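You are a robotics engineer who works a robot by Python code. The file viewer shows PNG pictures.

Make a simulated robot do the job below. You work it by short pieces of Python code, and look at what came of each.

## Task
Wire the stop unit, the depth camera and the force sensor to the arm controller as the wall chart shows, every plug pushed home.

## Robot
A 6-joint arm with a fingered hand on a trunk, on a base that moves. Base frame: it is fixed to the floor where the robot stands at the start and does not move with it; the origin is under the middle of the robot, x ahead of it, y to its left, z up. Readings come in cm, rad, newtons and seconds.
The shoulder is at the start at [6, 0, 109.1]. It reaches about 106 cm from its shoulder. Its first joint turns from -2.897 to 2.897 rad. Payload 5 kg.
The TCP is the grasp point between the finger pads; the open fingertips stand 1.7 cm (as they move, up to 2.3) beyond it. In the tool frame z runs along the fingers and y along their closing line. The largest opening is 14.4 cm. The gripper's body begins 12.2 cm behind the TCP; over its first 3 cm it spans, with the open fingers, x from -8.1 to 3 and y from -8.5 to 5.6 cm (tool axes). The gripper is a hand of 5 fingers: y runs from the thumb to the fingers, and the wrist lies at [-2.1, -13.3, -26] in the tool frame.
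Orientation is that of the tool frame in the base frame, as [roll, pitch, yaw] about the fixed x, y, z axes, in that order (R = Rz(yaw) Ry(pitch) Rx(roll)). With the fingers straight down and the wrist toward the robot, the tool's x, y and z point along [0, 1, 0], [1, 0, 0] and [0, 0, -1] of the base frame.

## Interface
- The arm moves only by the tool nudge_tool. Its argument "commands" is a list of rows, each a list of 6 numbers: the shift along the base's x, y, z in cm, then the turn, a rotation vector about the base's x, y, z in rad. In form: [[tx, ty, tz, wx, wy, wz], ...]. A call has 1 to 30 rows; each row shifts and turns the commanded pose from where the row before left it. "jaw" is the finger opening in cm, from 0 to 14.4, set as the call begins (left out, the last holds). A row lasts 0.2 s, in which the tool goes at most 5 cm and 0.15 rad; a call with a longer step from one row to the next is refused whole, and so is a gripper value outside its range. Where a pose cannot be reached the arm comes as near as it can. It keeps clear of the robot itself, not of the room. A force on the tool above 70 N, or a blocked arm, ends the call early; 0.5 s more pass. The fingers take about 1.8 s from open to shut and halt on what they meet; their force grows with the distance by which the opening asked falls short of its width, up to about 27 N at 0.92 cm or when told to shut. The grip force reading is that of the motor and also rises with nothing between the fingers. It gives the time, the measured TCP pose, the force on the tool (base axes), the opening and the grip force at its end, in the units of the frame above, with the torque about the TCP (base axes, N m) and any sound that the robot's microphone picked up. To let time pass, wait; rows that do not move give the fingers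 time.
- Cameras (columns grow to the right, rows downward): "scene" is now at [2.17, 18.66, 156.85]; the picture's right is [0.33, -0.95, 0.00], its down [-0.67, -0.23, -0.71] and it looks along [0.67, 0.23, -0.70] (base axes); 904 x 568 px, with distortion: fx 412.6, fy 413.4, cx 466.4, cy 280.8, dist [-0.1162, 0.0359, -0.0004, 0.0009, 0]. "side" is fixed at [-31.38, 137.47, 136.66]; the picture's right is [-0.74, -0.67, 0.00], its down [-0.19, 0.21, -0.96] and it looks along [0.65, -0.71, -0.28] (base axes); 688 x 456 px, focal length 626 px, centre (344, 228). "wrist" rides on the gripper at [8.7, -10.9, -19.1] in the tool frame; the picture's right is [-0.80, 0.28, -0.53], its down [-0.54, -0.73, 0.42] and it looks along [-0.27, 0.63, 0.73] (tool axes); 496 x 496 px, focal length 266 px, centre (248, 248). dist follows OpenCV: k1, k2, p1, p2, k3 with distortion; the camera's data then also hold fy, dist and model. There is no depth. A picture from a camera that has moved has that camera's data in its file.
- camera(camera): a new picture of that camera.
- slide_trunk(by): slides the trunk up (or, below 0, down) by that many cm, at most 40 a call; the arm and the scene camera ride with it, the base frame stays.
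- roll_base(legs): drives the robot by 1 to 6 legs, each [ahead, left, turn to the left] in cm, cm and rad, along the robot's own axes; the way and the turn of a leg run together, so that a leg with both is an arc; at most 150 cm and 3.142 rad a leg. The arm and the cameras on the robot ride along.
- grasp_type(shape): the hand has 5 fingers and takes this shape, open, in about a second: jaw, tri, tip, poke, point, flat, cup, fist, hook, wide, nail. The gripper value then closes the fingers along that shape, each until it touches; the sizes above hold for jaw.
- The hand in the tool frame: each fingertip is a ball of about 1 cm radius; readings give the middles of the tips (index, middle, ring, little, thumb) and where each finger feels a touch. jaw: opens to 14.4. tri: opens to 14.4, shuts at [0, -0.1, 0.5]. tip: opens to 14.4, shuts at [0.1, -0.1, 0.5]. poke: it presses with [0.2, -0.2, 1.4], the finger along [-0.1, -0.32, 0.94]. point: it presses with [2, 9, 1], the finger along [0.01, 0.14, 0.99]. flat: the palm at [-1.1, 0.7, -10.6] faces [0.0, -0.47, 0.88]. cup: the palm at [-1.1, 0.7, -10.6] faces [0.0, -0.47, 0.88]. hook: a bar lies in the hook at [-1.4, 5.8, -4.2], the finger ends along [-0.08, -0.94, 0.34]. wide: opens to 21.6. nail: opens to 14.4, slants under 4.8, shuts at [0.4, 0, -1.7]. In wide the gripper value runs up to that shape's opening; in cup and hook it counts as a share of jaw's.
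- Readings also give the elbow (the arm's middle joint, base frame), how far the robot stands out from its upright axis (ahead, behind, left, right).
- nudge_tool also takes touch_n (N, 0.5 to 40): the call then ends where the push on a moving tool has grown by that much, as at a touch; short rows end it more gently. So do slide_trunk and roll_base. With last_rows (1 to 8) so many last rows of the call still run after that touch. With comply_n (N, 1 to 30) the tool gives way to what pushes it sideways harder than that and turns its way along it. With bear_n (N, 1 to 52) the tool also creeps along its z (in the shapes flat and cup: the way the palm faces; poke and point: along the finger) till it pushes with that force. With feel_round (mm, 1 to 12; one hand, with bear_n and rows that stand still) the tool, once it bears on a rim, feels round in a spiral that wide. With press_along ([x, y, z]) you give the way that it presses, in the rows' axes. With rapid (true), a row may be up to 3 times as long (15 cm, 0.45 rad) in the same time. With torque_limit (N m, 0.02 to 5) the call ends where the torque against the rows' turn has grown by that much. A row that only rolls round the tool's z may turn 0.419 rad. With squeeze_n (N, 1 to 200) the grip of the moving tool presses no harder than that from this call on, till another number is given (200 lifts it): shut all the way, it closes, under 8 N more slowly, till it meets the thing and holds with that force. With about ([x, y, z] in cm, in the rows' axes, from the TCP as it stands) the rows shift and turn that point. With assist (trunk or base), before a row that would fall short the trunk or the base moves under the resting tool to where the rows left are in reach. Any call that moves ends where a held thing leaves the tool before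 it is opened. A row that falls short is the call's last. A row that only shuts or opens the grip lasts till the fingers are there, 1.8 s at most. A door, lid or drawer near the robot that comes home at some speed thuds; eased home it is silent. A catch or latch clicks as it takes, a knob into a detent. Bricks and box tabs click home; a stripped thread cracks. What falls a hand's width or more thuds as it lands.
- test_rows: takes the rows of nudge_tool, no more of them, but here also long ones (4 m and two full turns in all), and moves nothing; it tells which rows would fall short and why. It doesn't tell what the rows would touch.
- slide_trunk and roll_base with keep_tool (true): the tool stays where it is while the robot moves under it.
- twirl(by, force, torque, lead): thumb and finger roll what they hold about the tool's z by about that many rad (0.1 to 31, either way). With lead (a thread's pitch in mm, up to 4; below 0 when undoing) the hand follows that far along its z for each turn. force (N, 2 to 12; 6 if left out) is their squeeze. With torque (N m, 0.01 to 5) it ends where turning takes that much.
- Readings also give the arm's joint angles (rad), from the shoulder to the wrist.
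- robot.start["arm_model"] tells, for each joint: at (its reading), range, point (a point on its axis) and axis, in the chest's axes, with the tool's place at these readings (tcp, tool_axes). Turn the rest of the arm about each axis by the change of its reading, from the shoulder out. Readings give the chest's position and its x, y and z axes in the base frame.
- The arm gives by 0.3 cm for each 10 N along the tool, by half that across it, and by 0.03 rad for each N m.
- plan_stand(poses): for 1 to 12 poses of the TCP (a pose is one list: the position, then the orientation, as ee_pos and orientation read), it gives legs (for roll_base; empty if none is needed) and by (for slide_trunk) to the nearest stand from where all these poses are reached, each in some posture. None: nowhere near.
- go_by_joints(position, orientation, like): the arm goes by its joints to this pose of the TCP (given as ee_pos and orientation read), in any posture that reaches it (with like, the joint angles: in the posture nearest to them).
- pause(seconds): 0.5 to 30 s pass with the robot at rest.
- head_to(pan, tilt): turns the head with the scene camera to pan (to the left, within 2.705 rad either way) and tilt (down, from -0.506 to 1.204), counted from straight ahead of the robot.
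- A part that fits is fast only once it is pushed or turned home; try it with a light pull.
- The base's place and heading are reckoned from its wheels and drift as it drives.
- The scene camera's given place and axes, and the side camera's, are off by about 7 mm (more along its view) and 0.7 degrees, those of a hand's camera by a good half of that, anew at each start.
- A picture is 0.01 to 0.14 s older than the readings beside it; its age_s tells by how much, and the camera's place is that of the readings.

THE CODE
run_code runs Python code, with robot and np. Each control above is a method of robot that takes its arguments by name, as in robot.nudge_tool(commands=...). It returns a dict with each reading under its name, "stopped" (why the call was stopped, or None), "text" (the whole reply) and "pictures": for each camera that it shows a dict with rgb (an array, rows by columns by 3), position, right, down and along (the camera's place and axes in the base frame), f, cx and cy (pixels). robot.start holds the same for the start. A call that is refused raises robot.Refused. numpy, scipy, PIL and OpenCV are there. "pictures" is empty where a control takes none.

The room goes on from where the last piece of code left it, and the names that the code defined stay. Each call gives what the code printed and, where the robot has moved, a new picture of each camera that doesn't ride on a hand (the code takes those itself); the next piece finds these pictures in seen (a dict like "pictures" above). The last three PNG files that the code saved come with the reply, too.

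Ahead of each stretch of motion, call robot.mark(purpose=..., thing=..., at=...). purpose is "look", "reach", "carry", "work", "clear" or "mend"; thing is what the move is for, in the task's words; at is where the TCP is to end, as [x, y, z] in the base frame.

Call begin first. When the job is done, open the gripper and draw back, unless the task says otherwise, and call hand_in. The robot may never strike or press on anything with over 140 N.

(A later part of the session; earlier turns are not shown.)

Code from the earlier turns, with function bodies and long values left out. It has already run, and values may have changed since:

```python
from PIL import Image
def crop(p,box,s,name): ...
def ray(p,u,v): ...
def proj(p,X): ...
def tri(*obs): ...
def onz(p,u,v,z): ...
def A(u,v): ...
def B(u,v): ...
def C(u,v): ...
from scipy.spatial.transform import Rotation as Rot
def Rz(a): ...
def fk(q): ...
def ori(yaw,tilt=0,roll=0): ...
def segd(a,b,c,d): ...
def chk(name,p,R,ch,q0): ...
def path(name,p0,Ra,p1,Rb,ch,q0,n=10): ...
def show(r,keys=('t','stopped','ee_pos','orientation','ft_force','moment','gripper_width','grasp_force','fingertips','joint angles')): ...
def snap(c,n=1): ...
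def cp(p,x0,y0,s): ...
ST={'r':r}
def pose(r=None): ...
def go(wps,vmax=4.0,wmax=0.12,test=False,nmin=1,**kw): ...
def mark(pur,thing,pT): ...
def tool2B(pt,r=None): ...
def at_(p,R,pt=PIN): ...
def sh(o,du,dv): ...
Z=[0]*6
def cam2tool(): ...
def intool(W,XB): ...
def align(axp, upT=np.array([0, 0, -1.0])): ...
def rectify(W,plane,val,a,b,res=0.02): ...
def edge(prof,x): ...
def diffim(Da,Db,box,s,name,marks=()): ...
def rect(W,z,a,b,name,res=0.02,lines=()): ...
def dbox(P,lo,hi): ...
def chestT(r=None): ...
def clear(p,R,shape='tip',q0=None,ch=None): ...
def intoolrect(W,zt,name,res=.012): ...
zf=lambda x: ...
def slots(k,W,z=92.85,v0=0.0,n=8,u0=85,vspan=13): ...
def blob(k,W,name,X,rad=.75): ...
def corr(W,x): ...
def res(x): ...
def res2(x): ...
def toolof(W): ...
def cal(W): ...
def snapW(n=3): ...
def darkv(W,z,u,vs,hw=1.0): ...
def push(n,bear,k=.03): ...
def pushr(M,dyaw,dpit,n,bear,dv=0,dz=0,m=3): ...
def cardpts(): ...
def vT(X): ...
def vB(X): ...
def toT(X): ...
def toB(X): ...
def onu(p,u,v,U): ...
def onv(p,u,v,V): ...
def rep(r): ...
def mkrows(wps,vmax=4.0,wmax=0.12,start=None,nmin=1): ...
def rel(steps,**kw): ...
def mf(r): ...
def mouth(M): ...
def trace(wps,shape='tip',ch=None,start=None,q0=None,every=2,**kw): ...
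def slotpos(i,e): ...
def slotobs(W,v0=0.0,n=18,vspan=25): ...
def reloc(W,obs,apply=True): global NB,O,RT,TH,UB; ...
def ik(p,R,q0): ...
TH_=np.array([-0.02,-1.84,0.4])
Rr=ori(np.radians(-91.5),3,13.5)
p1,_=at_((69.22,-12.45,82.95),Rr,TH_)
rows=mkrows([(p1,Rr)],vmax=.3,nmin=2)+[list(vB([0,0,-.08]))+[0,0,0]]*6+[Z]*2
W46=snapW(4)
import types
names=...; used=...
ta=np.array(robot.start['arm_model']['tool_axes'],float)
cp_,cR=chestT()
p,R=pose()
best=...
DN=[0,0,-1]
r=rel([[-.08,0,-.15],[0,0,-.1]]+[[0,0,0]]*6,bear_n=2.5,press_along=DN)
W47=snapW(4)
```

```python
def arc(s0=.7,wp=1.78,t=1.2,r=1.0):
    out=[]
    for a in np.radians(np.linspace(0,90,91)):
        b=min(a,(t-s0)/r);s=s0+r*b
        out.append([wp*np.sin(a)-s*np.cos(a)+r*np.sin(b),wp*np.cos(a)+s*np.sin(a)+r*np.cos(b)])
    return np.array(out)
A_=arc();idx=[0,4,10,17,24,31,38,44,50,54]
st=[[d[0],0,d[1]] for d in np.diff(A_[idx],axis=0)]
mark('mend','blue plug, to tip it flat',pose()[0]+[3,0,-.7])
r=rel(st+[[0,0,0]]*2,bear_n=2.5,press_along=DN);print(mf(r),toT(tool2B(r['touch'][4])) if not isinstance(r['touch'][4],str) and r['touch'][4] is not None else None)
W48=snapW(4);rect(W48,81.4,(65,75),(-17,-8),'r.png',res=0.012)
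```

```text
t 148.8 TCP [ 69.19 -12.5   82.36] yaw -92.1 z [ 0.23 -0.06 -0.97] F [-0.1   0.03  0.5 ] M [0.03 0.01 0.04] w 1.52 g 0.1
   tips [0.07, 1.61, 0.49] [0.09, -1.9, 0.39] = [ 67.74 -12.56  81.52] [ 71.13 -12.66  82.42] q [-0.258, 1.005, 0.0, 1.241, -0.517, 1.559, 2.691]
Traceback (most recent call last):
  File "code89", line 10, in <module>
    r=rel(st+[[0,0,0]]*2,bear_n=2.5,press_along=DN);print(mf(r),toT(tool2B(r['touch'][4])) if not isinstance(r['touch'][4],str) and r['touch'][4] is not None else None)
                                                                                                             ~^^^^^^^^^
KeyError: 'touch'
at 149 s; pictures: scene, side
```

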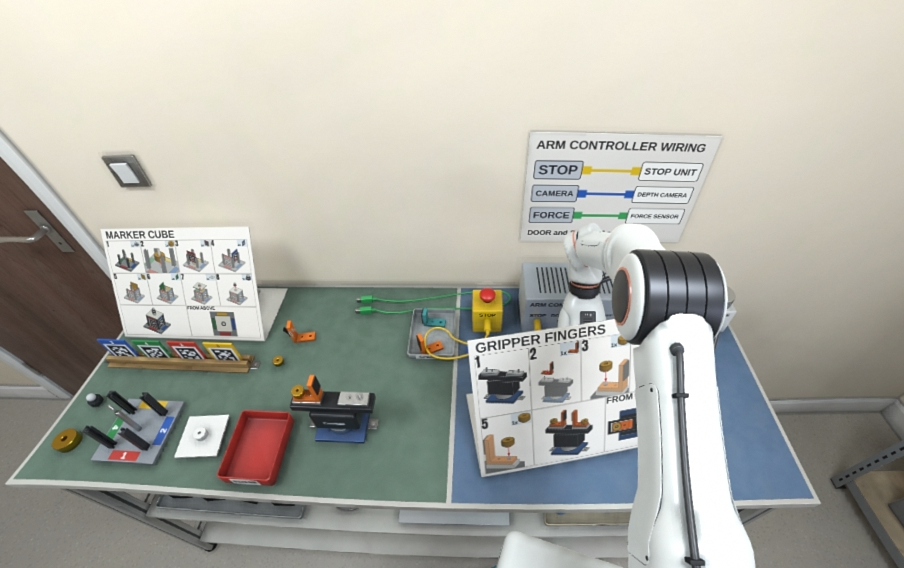

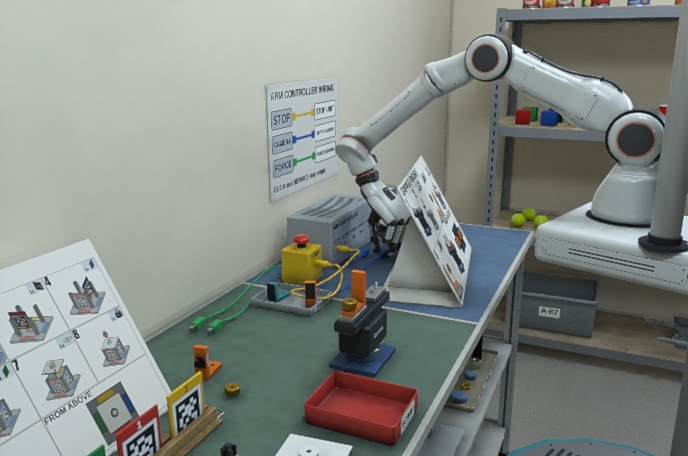

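```python
W48=snapW(4);rect(W48,81.6,(65,76),(-17,-8),'r.png',res=0.012);crop(W48,(150,230,330,410),5,'w.png');print(ST['r']['text'])
```

```text
t: 148.8
ee_pos: [69.63, 9.35, 82.36]
orientation: [-2.909, -0.05, -1.301]
ft_force: [-0.1, 0.0, 0.5]
mean force: [-0.06, 0.35, 0.53]
moment: [0.03, 0.02, 0.04]
gripper_width: 1.52
grasp_force: 0.1
shape: tip
fingertips: [[0.07, 1.61, 0.49], [-1.34, -0.49, -6.64], [-3.51, -1.07, -7.85], [-5.22, -1.2, -8.82], [0.09, -1.9, 0.39]]
joint angles: [-0.258, 1.005, 0.0, 1.241, -0.517, 1.559, 2.691]
elbow: [41.85, 6.11, 133.31]
joints allow a turn about the tool's z of: [0.524, -2.618]
trunk travel left (down, up): [-58.5, 0.5]
robot x, y, heading: [4.92, -1.42, -0.013]
stands out: [76.3, 31.9, 31.9, 31.9]
chest position: [4.96, -1.34, 117.62]
chest axes: [[0.9999, -0.0153, -0.0016], [0.0153, 0.9999, -0.001], [0.0016, 0.0009, 1.0]]
head pan, tilt: [0.332, 0.782]
at 149 s; pictures: r.png, w.png
```

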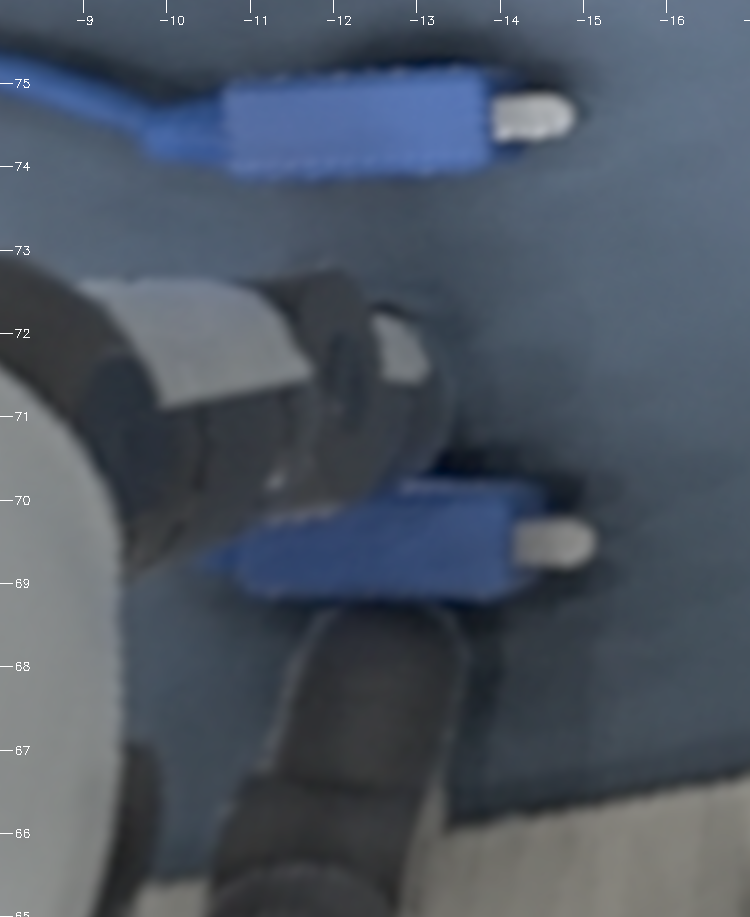

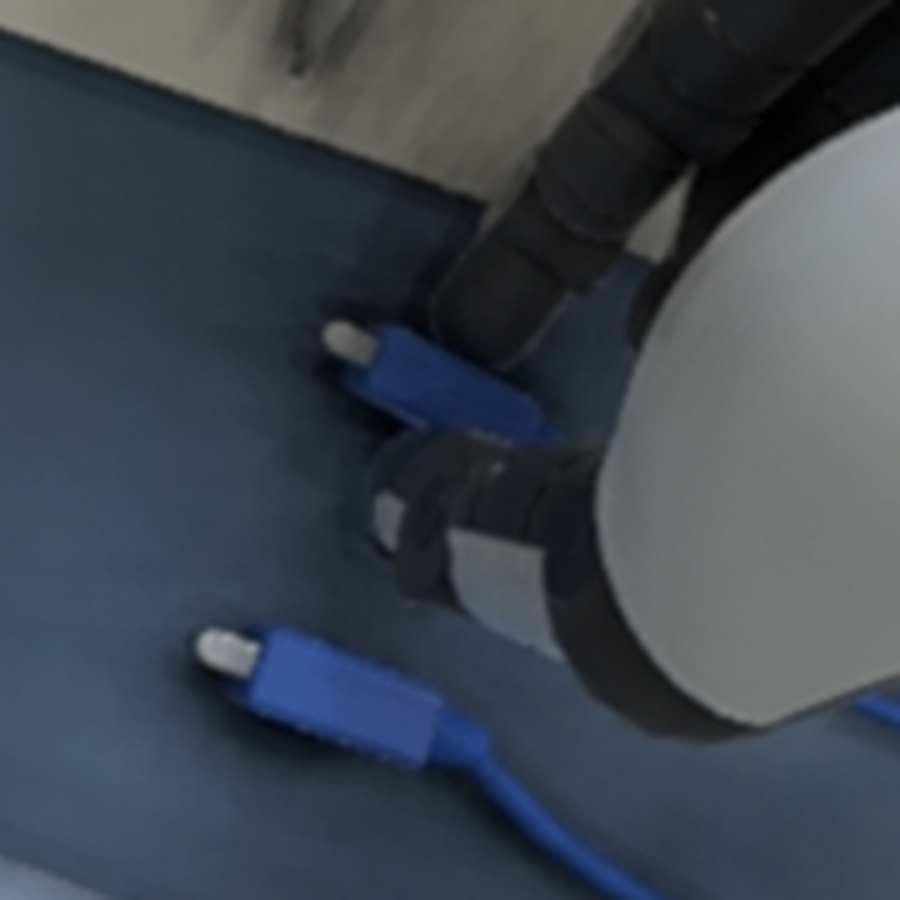

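```python
PT_=np.array([0.05,-0.15,0.45])
qn=np.array(ST['r']['joint angles'])
def cl(c,yaw,tilt,roll,shape='tip',pt=PT_,q0=None):
    p,R=at_(c,ori(np.radians(yaw),tilt,roll),pt);o=clear(p,R,shape,qn if q0 is None else q0)
    return o
for v in (-14,-17,-20,-23,-26,-29,-32,-35):
    res=[]
    for u in (70,71.5,73,74.5):
        for z in (84.5,87,90):
            for yaw in (-90,-75,-60,-45):
                for roll in (0,8,15):
                    o=cl((u,v,z),yaw,3,roll)
                    if o[1]<1e-3 and o[0][3]>.6: res.append((min(o[2][0],o[3][0]),u,z,yaw,roll,o[2],o[3],o[0][3].round(2)))
    res.sort(key=lambda x:-x[0])
    print(v)
    for z in (84.5,87,90):
        for x in [x for x in res if x[2]==z][:2]: print('   ',[float(y) if not isinstance(y,tuple) else (float(y[0]),y[1]) for y in x])
```

```text
-14
    [2.8, 70.0, 84.5, -90.0, 0.0, (2.8, 20), (2.9, 18), 0.78]
    [2.6, 71.5, 84.5, -90.0, 15.0, (2.6, 20), (3.2, 18), 1.19]
    [3.2, 70.0, 87.0, -45.0, 0.0, (3.2, 13), (4.1, 18), 1.23]
    [3.2, 71.5, 87.0, -90.0, 15.0, (3.2, 20), (3.2, 19), 1.2]
    [3.9, 70.0, 90.0, -90.0, 0.0, (4.0, 20), (3.9, 19), 0.81]
    [3.5, 70.0, 90.0, -75.0, 0.0, (3.5, 20), (4.0, 19), 0.93]
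-17
    [2.1, 71.5, 84.5, -75.0, 8.0, (2.1, 20), (2.4, 18), 1.05]
    [2.0, 73.0, 84.5, -60.0, 15.0, (2.1, 12), (2.0, 18), 1.24]
    [2.5, 71.5, 87.0, -75.0, 8.0, (2.7, 20), (2.5, 18), 1.06]
    [2.4, 71.5, 87.0, -90.0, 8.0, (2.4, 20), (2.4, 18), 0.96]
    [2.9, 70.0, 90.0, -75.0, 0.0, (2.9, 20), (4.0, 19), 0.92]
    [2.9, 71.5, 90.0, -75.0, 8.0, (3.5, 20), (2.9, 19), 1.06]
-20
    [2.3, 71.5, 84.5, -90.0, 8.0, (2.4, 13), (2.3, 18), 0.92]
    [2.0, 70.0, 84.5, -90.0, 0.0, (2.0, 13), (2.9, 18), 0.71]
    [2.5, 70.0, 87.0, -90.0, 0.0, (2.5, 20), (2.9, 18), 0.73]
    [2.4, 71.5, 87.0, -90.0, 8.0, (3.0, 20), (2.4, 18), 0.93]
    [3.1, 70.0, 90.0, -90.0, 0.0, (3.1, 20), (3.9, 19), 0.74]
    [2.9, 71.5, 90.0, -75.0, 8.0, (3.1, 12), (2.9, 19), 1.04]
-23
    [2.3, 71.5, 84.5, -90.0, 8.0, (2.5, 12), (2.3, 18), 0.88]
    [2.3, 71.5, 84.5, -45.0, 8.0, (2.3, 10), (3.2, 18), 1.26]
    [2.8, 70.0, 87.0, -90.0, 0.0, (2.8, 12), (2.9, 18), 0.68]
    [2.4, 71.5, 87.0, -90.0, 8.0, (3.2, 12), (2.4, 18), 0.89]
    [2.8, 70.0, 90.0, -90.0, 0.0, (2.8, 8), (3.9, 19), 0.69]
    [2.8, 71.5, 90.0, -90.0, 8.0, (3.0, 8), (2.8, 19), 0.9]
-26
    [3.4, 71.5, 84.5, -60.0, 15.0, (3.4, 10), (3.5, 18), 1.25]
    [3.2, 71.5, 84.5, -45.0, 8.0, (3.3, 10), (3.2, 18), 1.24]
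    [2.9, 70.0, 87.0, -90.0, 0.0, (3.1, 11), (2.9, 18), 0.6]
    [2.8, 71.5, 87.0, -60.0, 8.0, (2.9, 10), (2.8, 18), 1.11]
    [2.8, 71.5, 90.0, -90.0, 8.0, (2.8, 8), (2.8, 19), 0.84]
    [2.6, 70.0, 90.0, -90.0, 0.0, (2.6, 8), (3.9, 19), 0.62]
-29
    [3.7, 70.0, 84.5, -75.0, 8.0, (3.7, 10), (3.9, 18), 1.01]
    [3.4, 70.0, 84.5, -90.0, 8.0, (3.4, 11), (3.8, 18), 0.88]
    [3.2, 71.5, 87.0, -90.0, 15.0, (3.7, 9), (3.2, 19), 1.03]
    [3.1, 70.0, 87.0, -90.0, 8.0, (3.1, 9), (3.9, 18), 0.89]
    [2.8, 71.5, 90.0, -90.0, 8.0, (2.9, 9), (2.8, 19), 0.78]
    [2.5, 71.5, 90.0, -75.0, 0.0, (3.2, 10), (2.5, 19), 0.61]
-32
    [4.4, 70.0, 84.5, -90.0, 8.0, (4.8, 9), (4.4, 19), 0.81]
    [4.0, 70.0, 84.5, -90.0, 15.0, (4.0, 9), (4.8, 19), 1.05]
    [3.7, 71.5, 87.0, -90.0, 15.0, (4.1, 10), (3.7, 19), 0.97]
    [3.6, 70.0, 87.0, -90.0, 8.0, (3.6, 10), (4.6, 19), 0.82]
    [3.4, 71.5, 90.0, -90.0, 8.0, (3.4, 10), (4.2, 19), 0.69]
    [3.3, 73.0, 90.0, -90.0, 15.0, (3.9, 10), (3.3, 19), 0.86]
-35
    [4.6, 70.0, 84.5, -60.0, 8.0, (4.6, 7), (4.7, 19), 1.05]
    [4.6, 70.0, 84.5, -45.0, 0.0, (4.9, 7), (4.6, 18), 1.09]
    [4.3, 71.5, 87.0, -45.0, 15.0, (4.6, 5), (4.3, 19), 1.21]
    [4.1, 70.0, 87.0, -60.0, 0.0, (4.1, 10), (4.5, 19), 0.87]
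    [4.1, 71.5, 90.0, -60.0, 0.0, (4.2, 10), (4.1, 18), 0.76]
    [4.0, 71.5, 90.0, -45.0, 15.0, (4.0, 5), (5.5, 19), 1.22]
at 149 s; pictures: none, as the robot has not moved
```

```python
def show(o): return (o[0].round(2).tolist(),o[1],float(o[2][0]),o[2][1],float(o[3][0]),o[3][1],float(o[4]))
for C,yaw in [((69,-38),-50),((69,-36.5),-55),((69.5,-39),-45)]:
    n_=np.array([-np.sin(np.radians(yaw)),np.cos(np.radians(yaw))]);print(C,yaw)
    for d,z,roll in [(0,81.2,-1.6),(-3.8,81.8,13.5),(1.5,81.8,13.5),(2.7,81.2,-1.6)]:
        c=np.array(C)+d*n_;print('  ',d,show(cl((c[0],c[1],z),yaw,3,roll)))
o_=lambda yaw,roll,tilt=3: ori(np.radians(yaw),tilt,roll)
st0=at_((69.45,-12.4,81.2),o_(-91,-1.6),PT_)
wps=[at_((69.8,-12.6,83.6),o_(-91,1),PT_),at_((71.3,-17,85),o_(-88,7),PT_),at_((71.3,-26,85),o_(-85,8),PT_),at_((70,-33,84.2),o_(-66,5),PT_),at_((69,-38,82.6),o_(-50,-1.6),PT_)]
trace(wps,start=st0,every=1,vmax=2.5)
```

```text
(69, -38) -50
   0 ([-0.02, 1.2, 0.0, 0.96, -1.09, 1.66, 1.89], 0.0, 4.1, 26, 4.6, 15, 10.7)
   -3.8 ([0.12, 0.98, 0.0, 1.3, -0.8, 1.23, 1.94], 0.0, 4.9, 0, 8.5, 15, 17.9)
   1.5 ([0.05, 1.04, 0.0, 1.17, -0.8, 1.33, 1.94], 0.0, 4.9, 23, 4.9, 18, 13.8)
   2.7 ([-0.05, 1.26, 0.0, 0.85, -1.11, 1.74, 1.85], 0.0, 4.7, 27, 2.6, 18, 8.7)
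(69, -36.5) -55
   0 ([-0.03, 1.22, 0.0, 0.91, -1.08, 1.75, 1.91], 0.0, 4.4, 27, 4.5, 18, 10.7)
   -3.8 ([0.1, 0.97, 0.0, 1.31, -0.78, 1.27, 2.02], 0.0, 4.0, 0, 8.6, 15, 18.3)
   1.5 ([0.03, 1.05, 0.0, 1.16, -0.79, 1.38, 2.0], 0.0, 4.9, 23, 4.7, 18, 14.0)
   2.7 ([-0.06, 1.3, 0.0, 0.77, -1.11, 1.84, 1.85], 0.0, 4.7, 28, 2.3, 18, 8.5)
(69.5, -39) -45
   0 ([-0.01, 1.18, 0.0, 0.99, -1.1, 1.58, 1.87], 0.0, 3.9, 26, 4.4, 18, 10.4)
   -3.8 ([0.14, 0.99, 0.0, 1.27, -0.81, 1.21, 1.87], 0.0, 5.7, 0, 8.1, 15, 17.0)
   1.5 ([0.06, 1.04, 0.0, 1.17, -0.81, 1.29, 1.87], 0.0, 5.0, 23, 4.6, 18, 13.3)
   2.7 ([-0.05, 1.23, 0.0, 0.9, -1.11, 1.65, 1.84], 0.0, 4.6, 27, 2.5, 18, 8.5)
0 [ 69.4 -12.4  82.7] [-0.27  1.28  0.    0.77 -0.83  2.17  2.37] err 0.0 card 3.7 20 box 3.1 3 wall 7.2
1 [ 69.7 -12.6  84.3] [-0.27  1.21  0.    0.85 -0.78  2.1   2.41] err 0.0 card 3.6 20 box 3.1 18 wall 7.9
2 [ 70.7 -14.7  85.1] [-0.24  1.17  0.    0.9  -0.76  2.01  2.42] err 0.0 card 2.4 20 box 2.5 18 wall 8.5
3 [ 71.1 -17.3  85.4] [-0.21  1.13  0.    0.94 -0.74  1.92  2.42] err 0.0 card 1.7 20 box 2.4 18 wall 9.3
4 [ 71.1 -19.7  85.4] [-0.18  1.13  0.    0.94 -0.76  1.92  2.38] err 0.0 card 2.4 13 box 2.4 18 wall 9.5
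5 [ 71.1 -22.1  85.4] [-0.14  1.14  0.    0.92 -0.78  1.91  2.34] err 0.0 card 2.2 12 box 2.4 18 wall 9.7
6 [ 71.1 -24.6  85.4] [-0.11  1.15  0.    0.9  -0.8   1.91  2.3 ] err 0.0 card 2.0 11 box 2.5 18 wall 9.9
7 [ 71.  -27.   85.4] [-0.09  1.16  0.    0.88 -0.83  1.9   2.23] err 0.0 card 2.8 11 box 2.5 18 wall 10.0
8 [ 70.6 -29.4  85.2] [-0.07  1.16  0.    0.9  -0.88  1.87  2.14] err 0.0 card 4.5 10 box 2.9 18 wall 10.6
9 [ 70.1 -31.7  84.8] [-0.05  1.15  0.    0.93 -0.92  1.81  2.07] err 0.0 card 3.5 10 box 4.0 18 wall 11.4
10 [ 69.6 -33.9  84.5] [-0.03  1.15  0.    0.95 -0.97  1.77  2.  ] err 0.0 card 3.9 10 box 4.4 18 wall 11.7
11 [ 69.3 -35.9  83.9] [-0.03  1.16  0.    0.95 -1.03  1.73  1.93] err 0.0 card 5.4 10 box 4.4 18 wall 11.2
12 [ 69.  -37.4  83.3] [-0.02  1.17  0.    0.97 -1.08  1.69  1.89] err 0.0 card 5.5 25 box 4.6 18 wall 10.8
13 [ 68.8 -38.   83.1] [-0.02  1.17  0.    0.98 -1.1   1.67  1.88] err 0.0 card 5.1 25 box 4.7 18 wall 10.7
at 149 s; pictures: none, as the robot has not moved
```

```python
st0=at_((69.45,-12.4,81.25),o_(-91,-1.6),np.array([.05,-.15,.45]))
mark('mend','blue plug, to take it to the free mat',st0[0])
go([st0],vmax=1,wmax=.08)
r=rep(robot.nudge_tool(commands=[Z]*4,jaw=0,squeeze_n=10))
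W49=snapW(3);rect(W49,81.7,(65,76),(-17,-8),'r.png',res=0.014)
```

```text
t 150.3 TCP [ 69.3  -12.32  81.76] yaw -91.1 z [-0.03 -0.05 -1.  ] F [0.54 0.04 1.9 ] M [-0.01  0.    0.01] w 1.57 g 0.1
   tips [0.07, 1.61, 0.49] [0.06, -1.84, 0.42] = [ 67.68 -12.39  81.31] [ 71.13 -12.44  81.3 ] q [-0.264, 1.316, 0.0, 0.73, -0.84, 2.201, 2.346]
   > touch: [-, -, -, -, [0.46, -2.34, 1.68]]
t 152.2 TCP [ 69.34 -12.35  81.72] yaw -91.0 z [-0.03 -0.05 -1.  ] F [0.5  0.26 2.9 ] M [-0.04 -0.05  0.  ] w 0.94 g 10.2
   tips [0.19, 1.34, 0.56] [0.02, -1.42, 0.39] = [ 67.98 -12.54  81.2 ] [ 70.74 -12.41  81.3 ] q [-0.264, 1.316, 0.0, 0.731, -0.838, 2.197, 2.351]
   > touch: [[0.13, 0.55, 0.59], -, -, -, [0.16, -0.98, 0.79]]
at 152 s; pictures: scene, side, r.png
```

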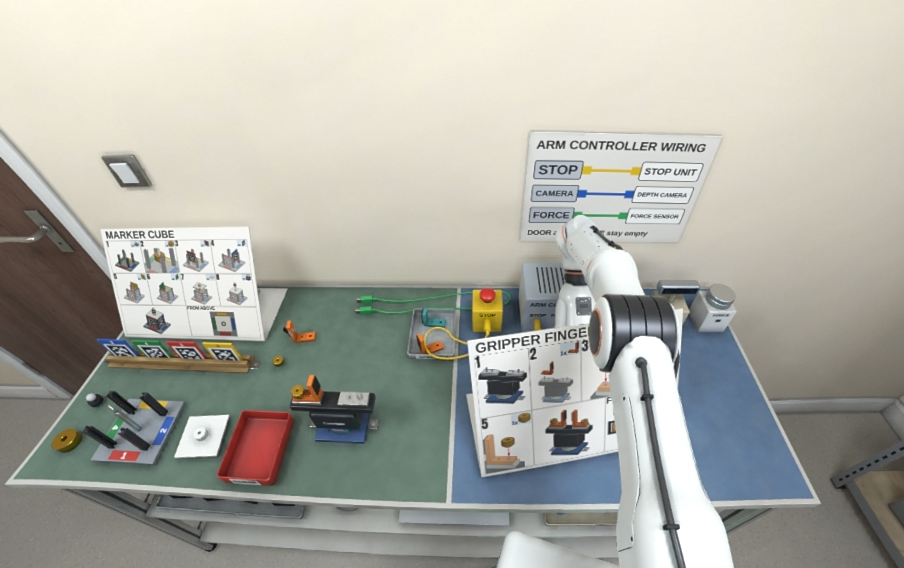

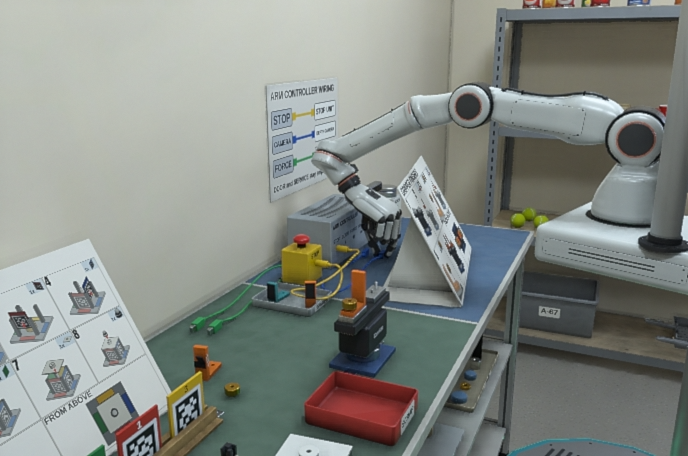

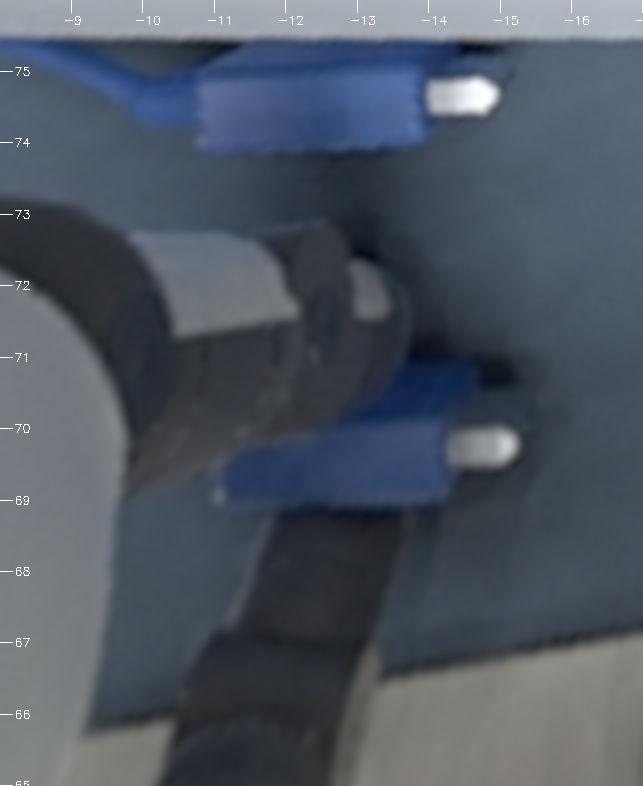

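```python
wps[-1]=at_((69,-38,82.2),o_(-50,-1.6),PT_)
mark('mend','blue plug, to the free mat by the depth camera',wps[-1][0])
r=go(wps,vmax=2.2,wmax=.1)
W50=snapW(4);D50=snap('side',3);crop(W50,(0,0,496,496),2,'w.png');crop(D50,(200,130,560,370),3,'d.png');rect(W50,80.5,(60,82),(-50,-20),'r.png',res=0.03)
```

```text
t 156.1 TCP [ 68.93 -38.    82.71] yaw -49.7 z [ 0.01 -0.06 -1.  ] F [0.36 1.14 0.1 ] M [ 0.    0.01 -0.01] w 1.06 g 10.2
   tips [0.07, 1.3, 0.51] [0.02, -1.42, 0.39] = [ 67.99 -38.93  82.24] [ 70.03 -37.13  82.28] q [-0.016, 1.175, 0.0, 0.979, -1.094, 1.66, 1.883]
   > touch: [[0.18, 0.56, 0.49], -, -, -, [-0.07, -0.57, 0.28]]
at 156 s; pictures: scene, side, w.png, d.png, r.png
```

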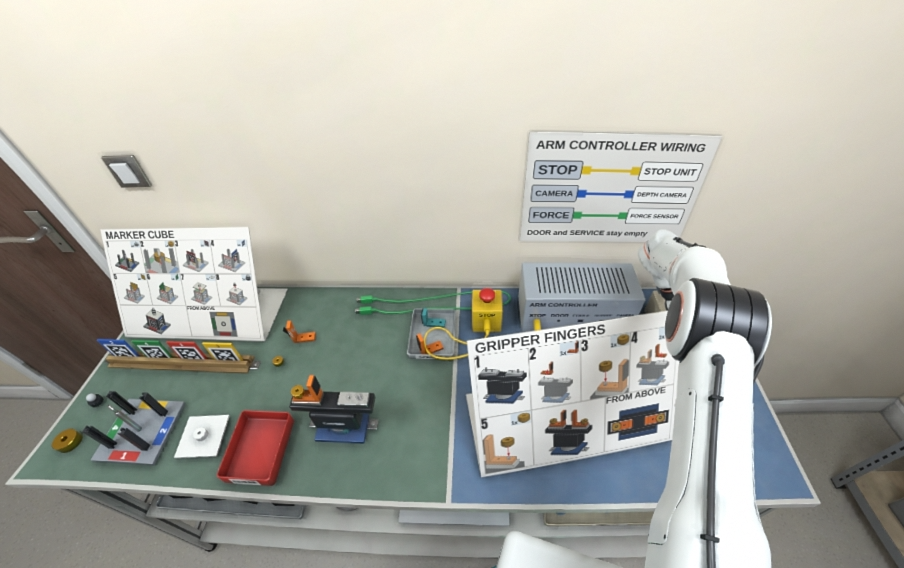

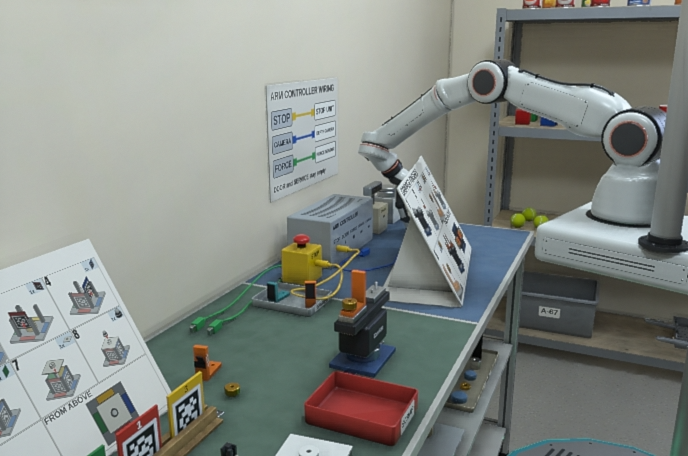

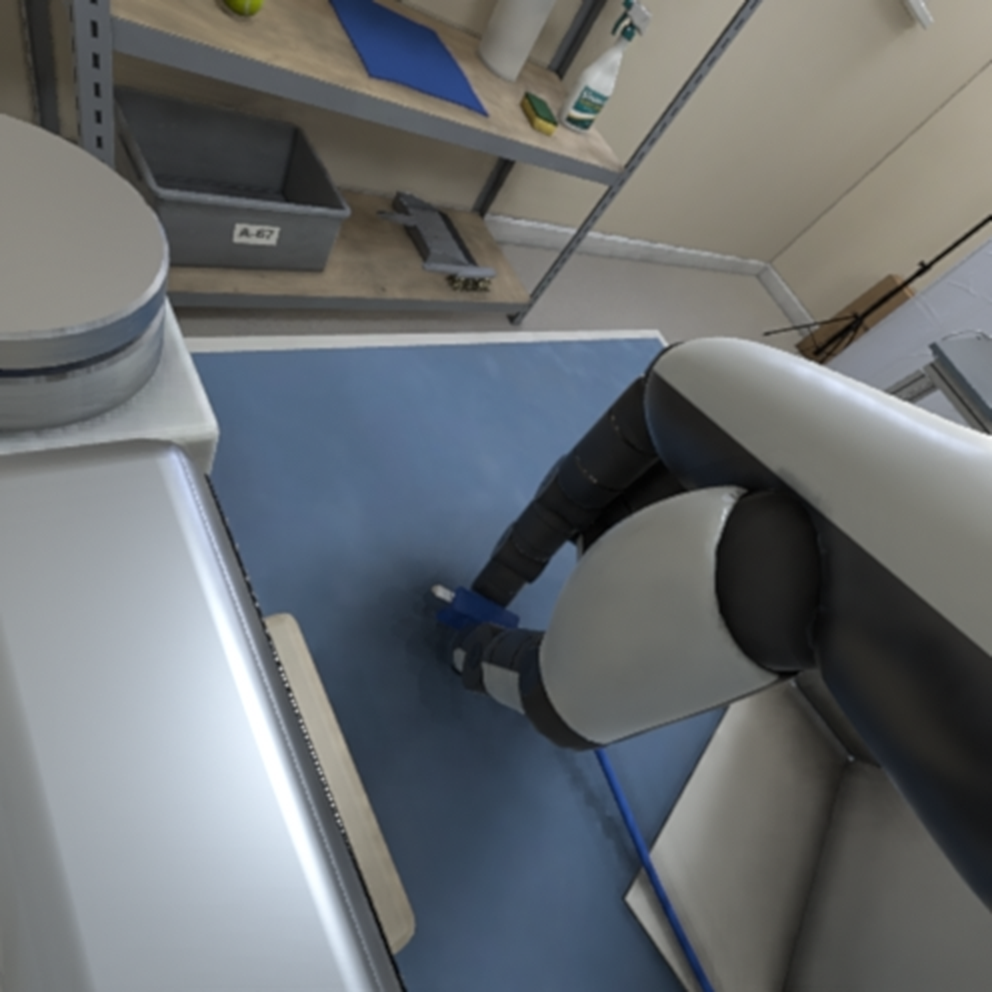

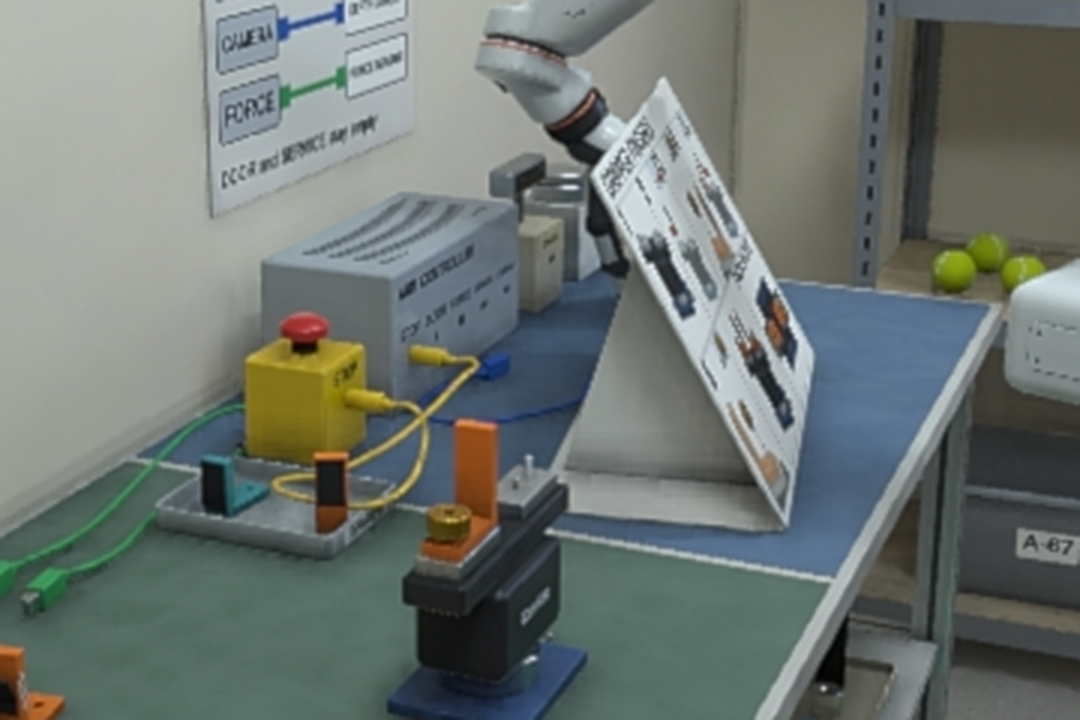

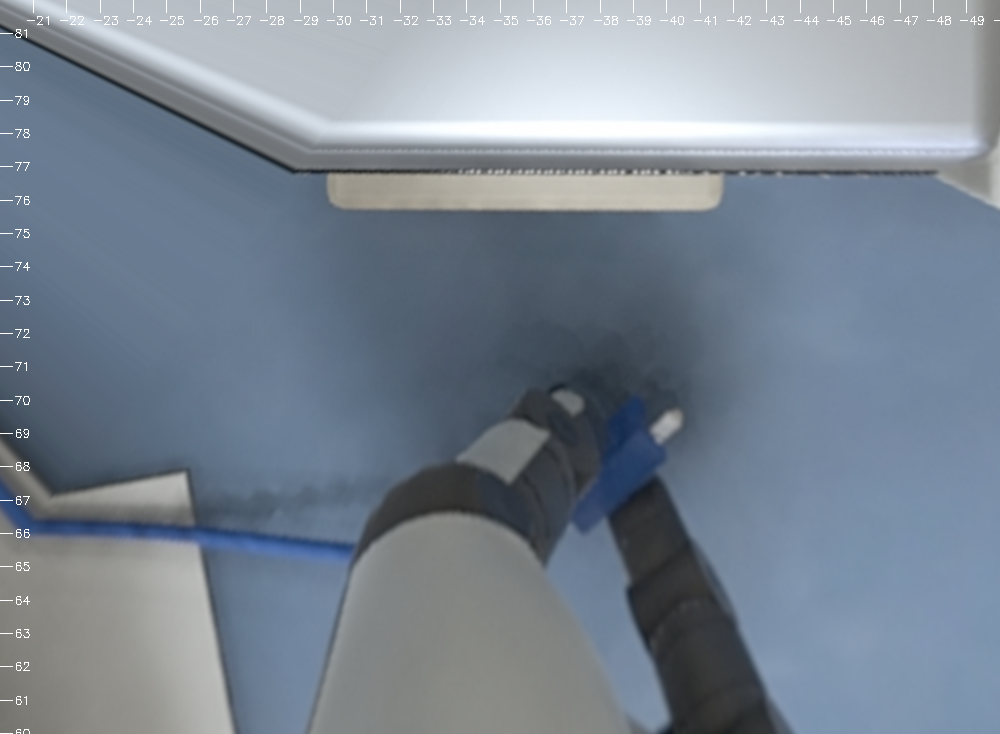

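```python
rect(W50,88.35,(75,83),(-48,-30),'r2.png',res=0.02)
p,R=pose()
r=rel([[0,0,-.35],[0,0,-.35],[0,0,-.2],[0,0,0]])
TC=np.array([.05,-2.25,.65]);YAW=-50
n_=np.array([-np.sin(np.radians(YAW)),np.cos(np.radians(YAW)),0]);a_=np.array([np.cos(np.radians(YAW)),np.sin(np.radians(YAW)),0])
C=toT(tool2B([.05,-.1,.45]));C[2]=80.04;print('plug',C)
def thumb(d,h,roll,a=0): return at_(C+d*n_+a*a_+[0,0,h],o_(YAW,roll),TC)
wps=[thumb(2.0,2.6,1),thumb(1.2,3.25,4),thumb(-1.2,3.3,10),thumb(-2.1,2.9,12)]
mark('mend','blue plug, to tip it flat',wps[-1][0])
r=rep(robot.nudge_tool(commands=[Z]*3+mkrows(wps,vmax=1.2,wmax=.08),jaw=1.4,squeeze_n=200))
W51=snapW(4);rect(W51,81.75,(62,75),(-44,-31),'r.png',res=0.014)
```

```text
t 157.1 TCP [ 68.71 -37.96  81.66] yaw -49.9 z [ 0.01 -0.06 -1.  ] F [-0.1   0.66  0.2 ] M [-0.06 -0.01 -0.01] w 1.05 g 10.2
   tips [0.07, 1.3, 0.51] [0.15, -1.49, 0.44] = [ 67.77 -38.88  81.19] [ 69.95 -37.14  81.19] q [-0.016, 1.192, 0.0, 0.972, -1.091, 1.649, 1.895]
   > touch: [[0.2, 0.69, 0.4], -, -, -, [0.09, -0.63, 0.4]]
plug [ 68.83 -37.96  80.04]
t 160.1 TCP [ 65.36 -40.91  83.23] yaw -50.7 z [ 0.19  0.09 -0.98] F [-0.2   0.38  0.  ] M [-0.   -0.01  0.04] w 1.35 g 3.2
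   tips [0.29, 1.46, 0.56] [0.14, -1.37, 0.44] = [ 64.55 -42.    82.4 ] [ 66.56 -40.12  83.09] q [0.124, 0.97, 0.0, 1.288, -0.829, 1.276, 1.934]
   > touch: [[0.16, 0.66, 0.38], -, -, -, [0.04, -0.56, 0.36]]
at 160 s; pictures: scene, side, r2.png, r.png
```

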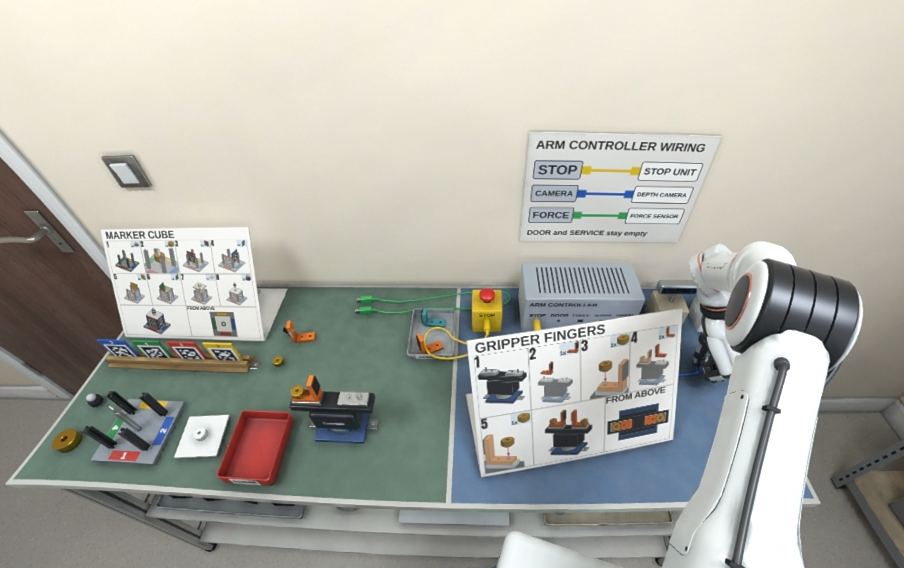

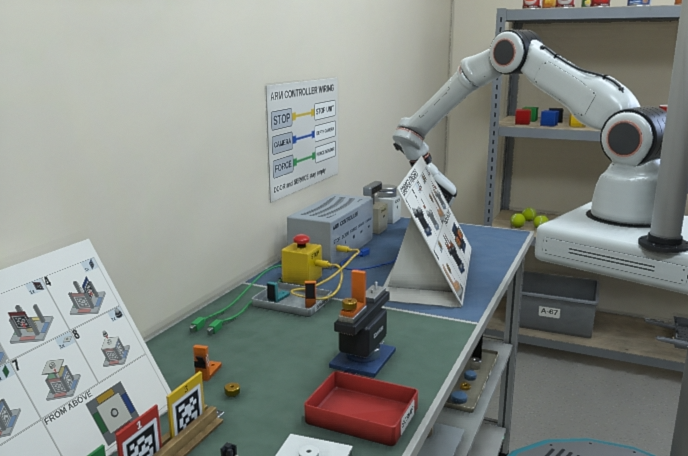

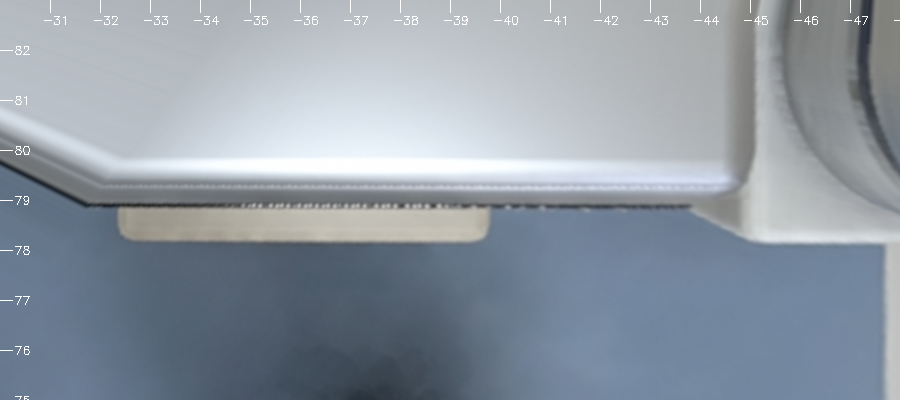

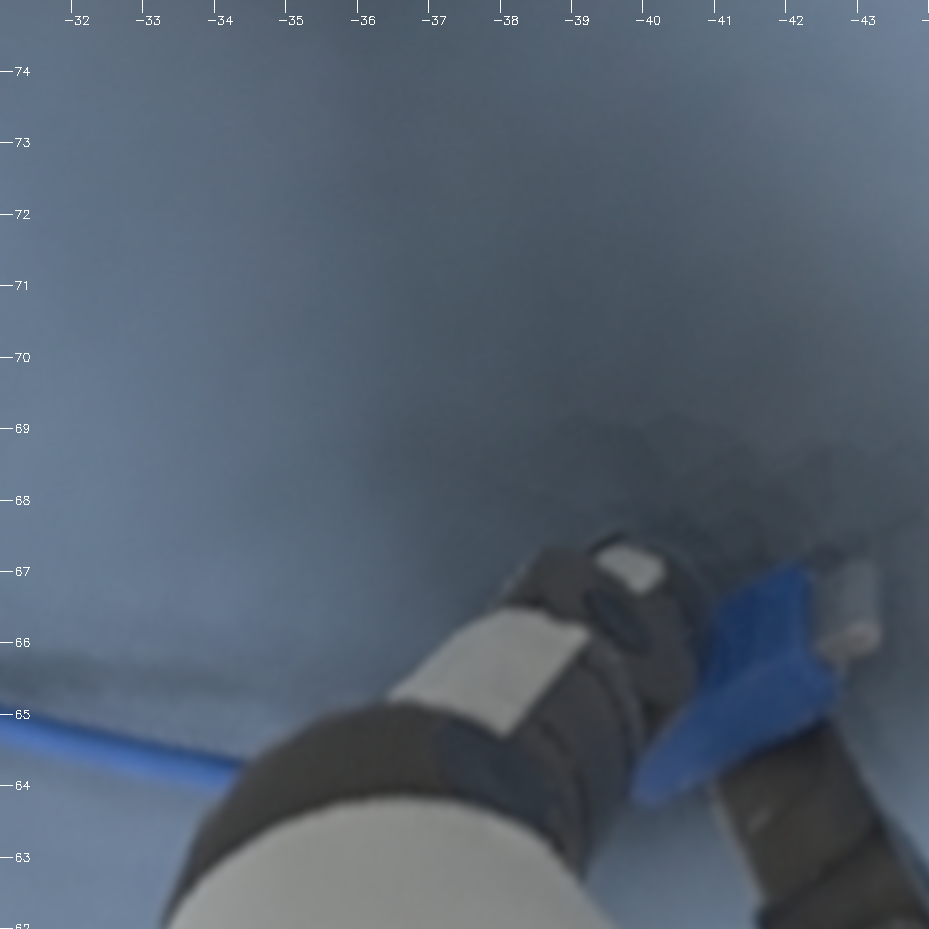

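```python
def side_by_side(Ws,box=(195,265,285,355),s=6,name='w.png',g=.6):
    Image.fromarray(np.concatenate([np.array(Image.fromarray((255*(w['rgb']/255.)**g).astype(np.uint8)).crop(box).resize(((box[2]-box[0])*s,(box[3]-box[1])*s),Image.LANCZOS)) for w in Ws],1)).save(name)
side_by_side([W48,W49,W50,W51],s=5)
crop(seen['scene'],(660,320,760,410),8,'s.png')
```

```text
at 160 s; pictures: w.png, s.png
```

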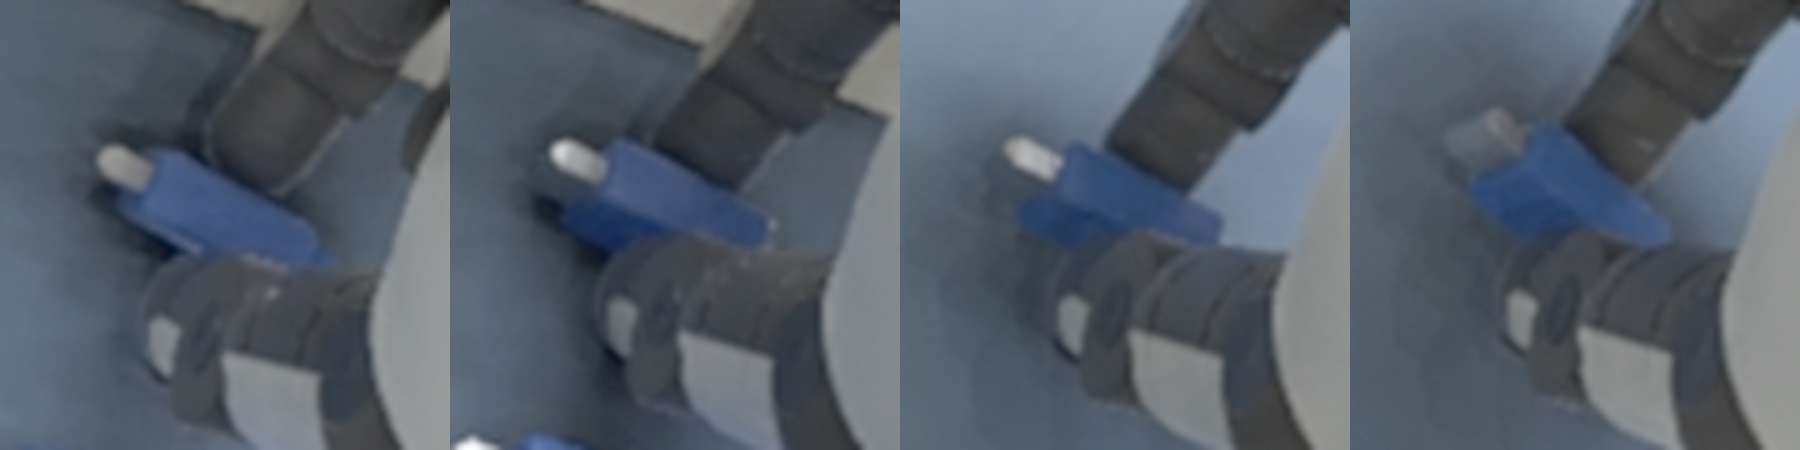

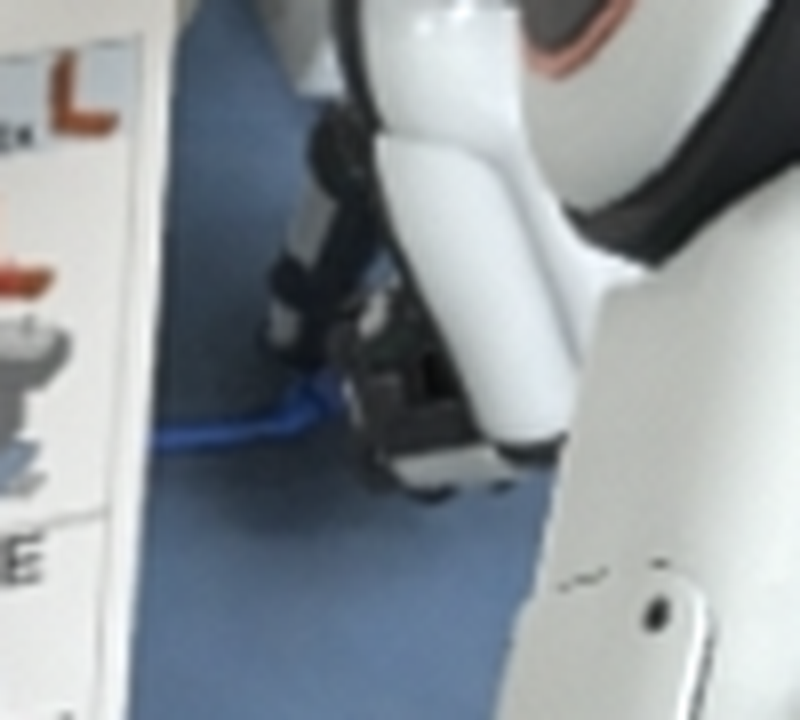

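```python
st=at_((65.9,-40.7,81.25),o_(YAW,-1.6),PT_)
mark('mend','blue plug, to set it down',st[0])
r=go([st],vmax=.6,wmax=.07)
r=rep(robot.nudge_tool(commands=[Z]*3,jaw=2.3))
W52=snapW(4);rect(W52,81.75,(60,72),(-46,-33),'r.png',res=0.014)
```

```text
t 161.8 TCP [ 65.83 -40.5   81.71] yaw -49.9 z [ 0.01 -0.06 -1.  ] F [0.57 0.13 1.7 ] M [ 0.04 -0.05  0.02] w 1.45 g 3.0
   tips [0.12, 1.7, 0.61] [-0.04, -1.76, 0.4] = [ 64.61 -41.72  81.16] [ 67.15 -39.37  81.26] q [0.033, 1.127, 0.0, 1.098, -1.08, 1.553, 1.939]
   > touch: [[0.25, 0.71, 0.53], -, -, -, [0.53, -1.98, 1.53]]
t 163.2 TCP [ 65.87 -40.64  81.79] yaw -50.0 z [ 0.02 -0.06 -1.  ] F [-1.66 -1.26  3.  ] M [ 0.02 -0.04 -0.02] w 2.22 g 0.0
   tips [0.08, 2.08, 0.55] [0.07, -2.26, 0.42] = [ 64.33 -42.07  81.3 ] [ 67.65 -39.27  81.32] q [0.033, 1.126, 0.0, 1.1, -1.08, 1.553, 1.939]
   > touch: [-, -, -, -, [0.59, -2.76, 1.83]]
at 163 s; pictures: scene, side, r.png
```

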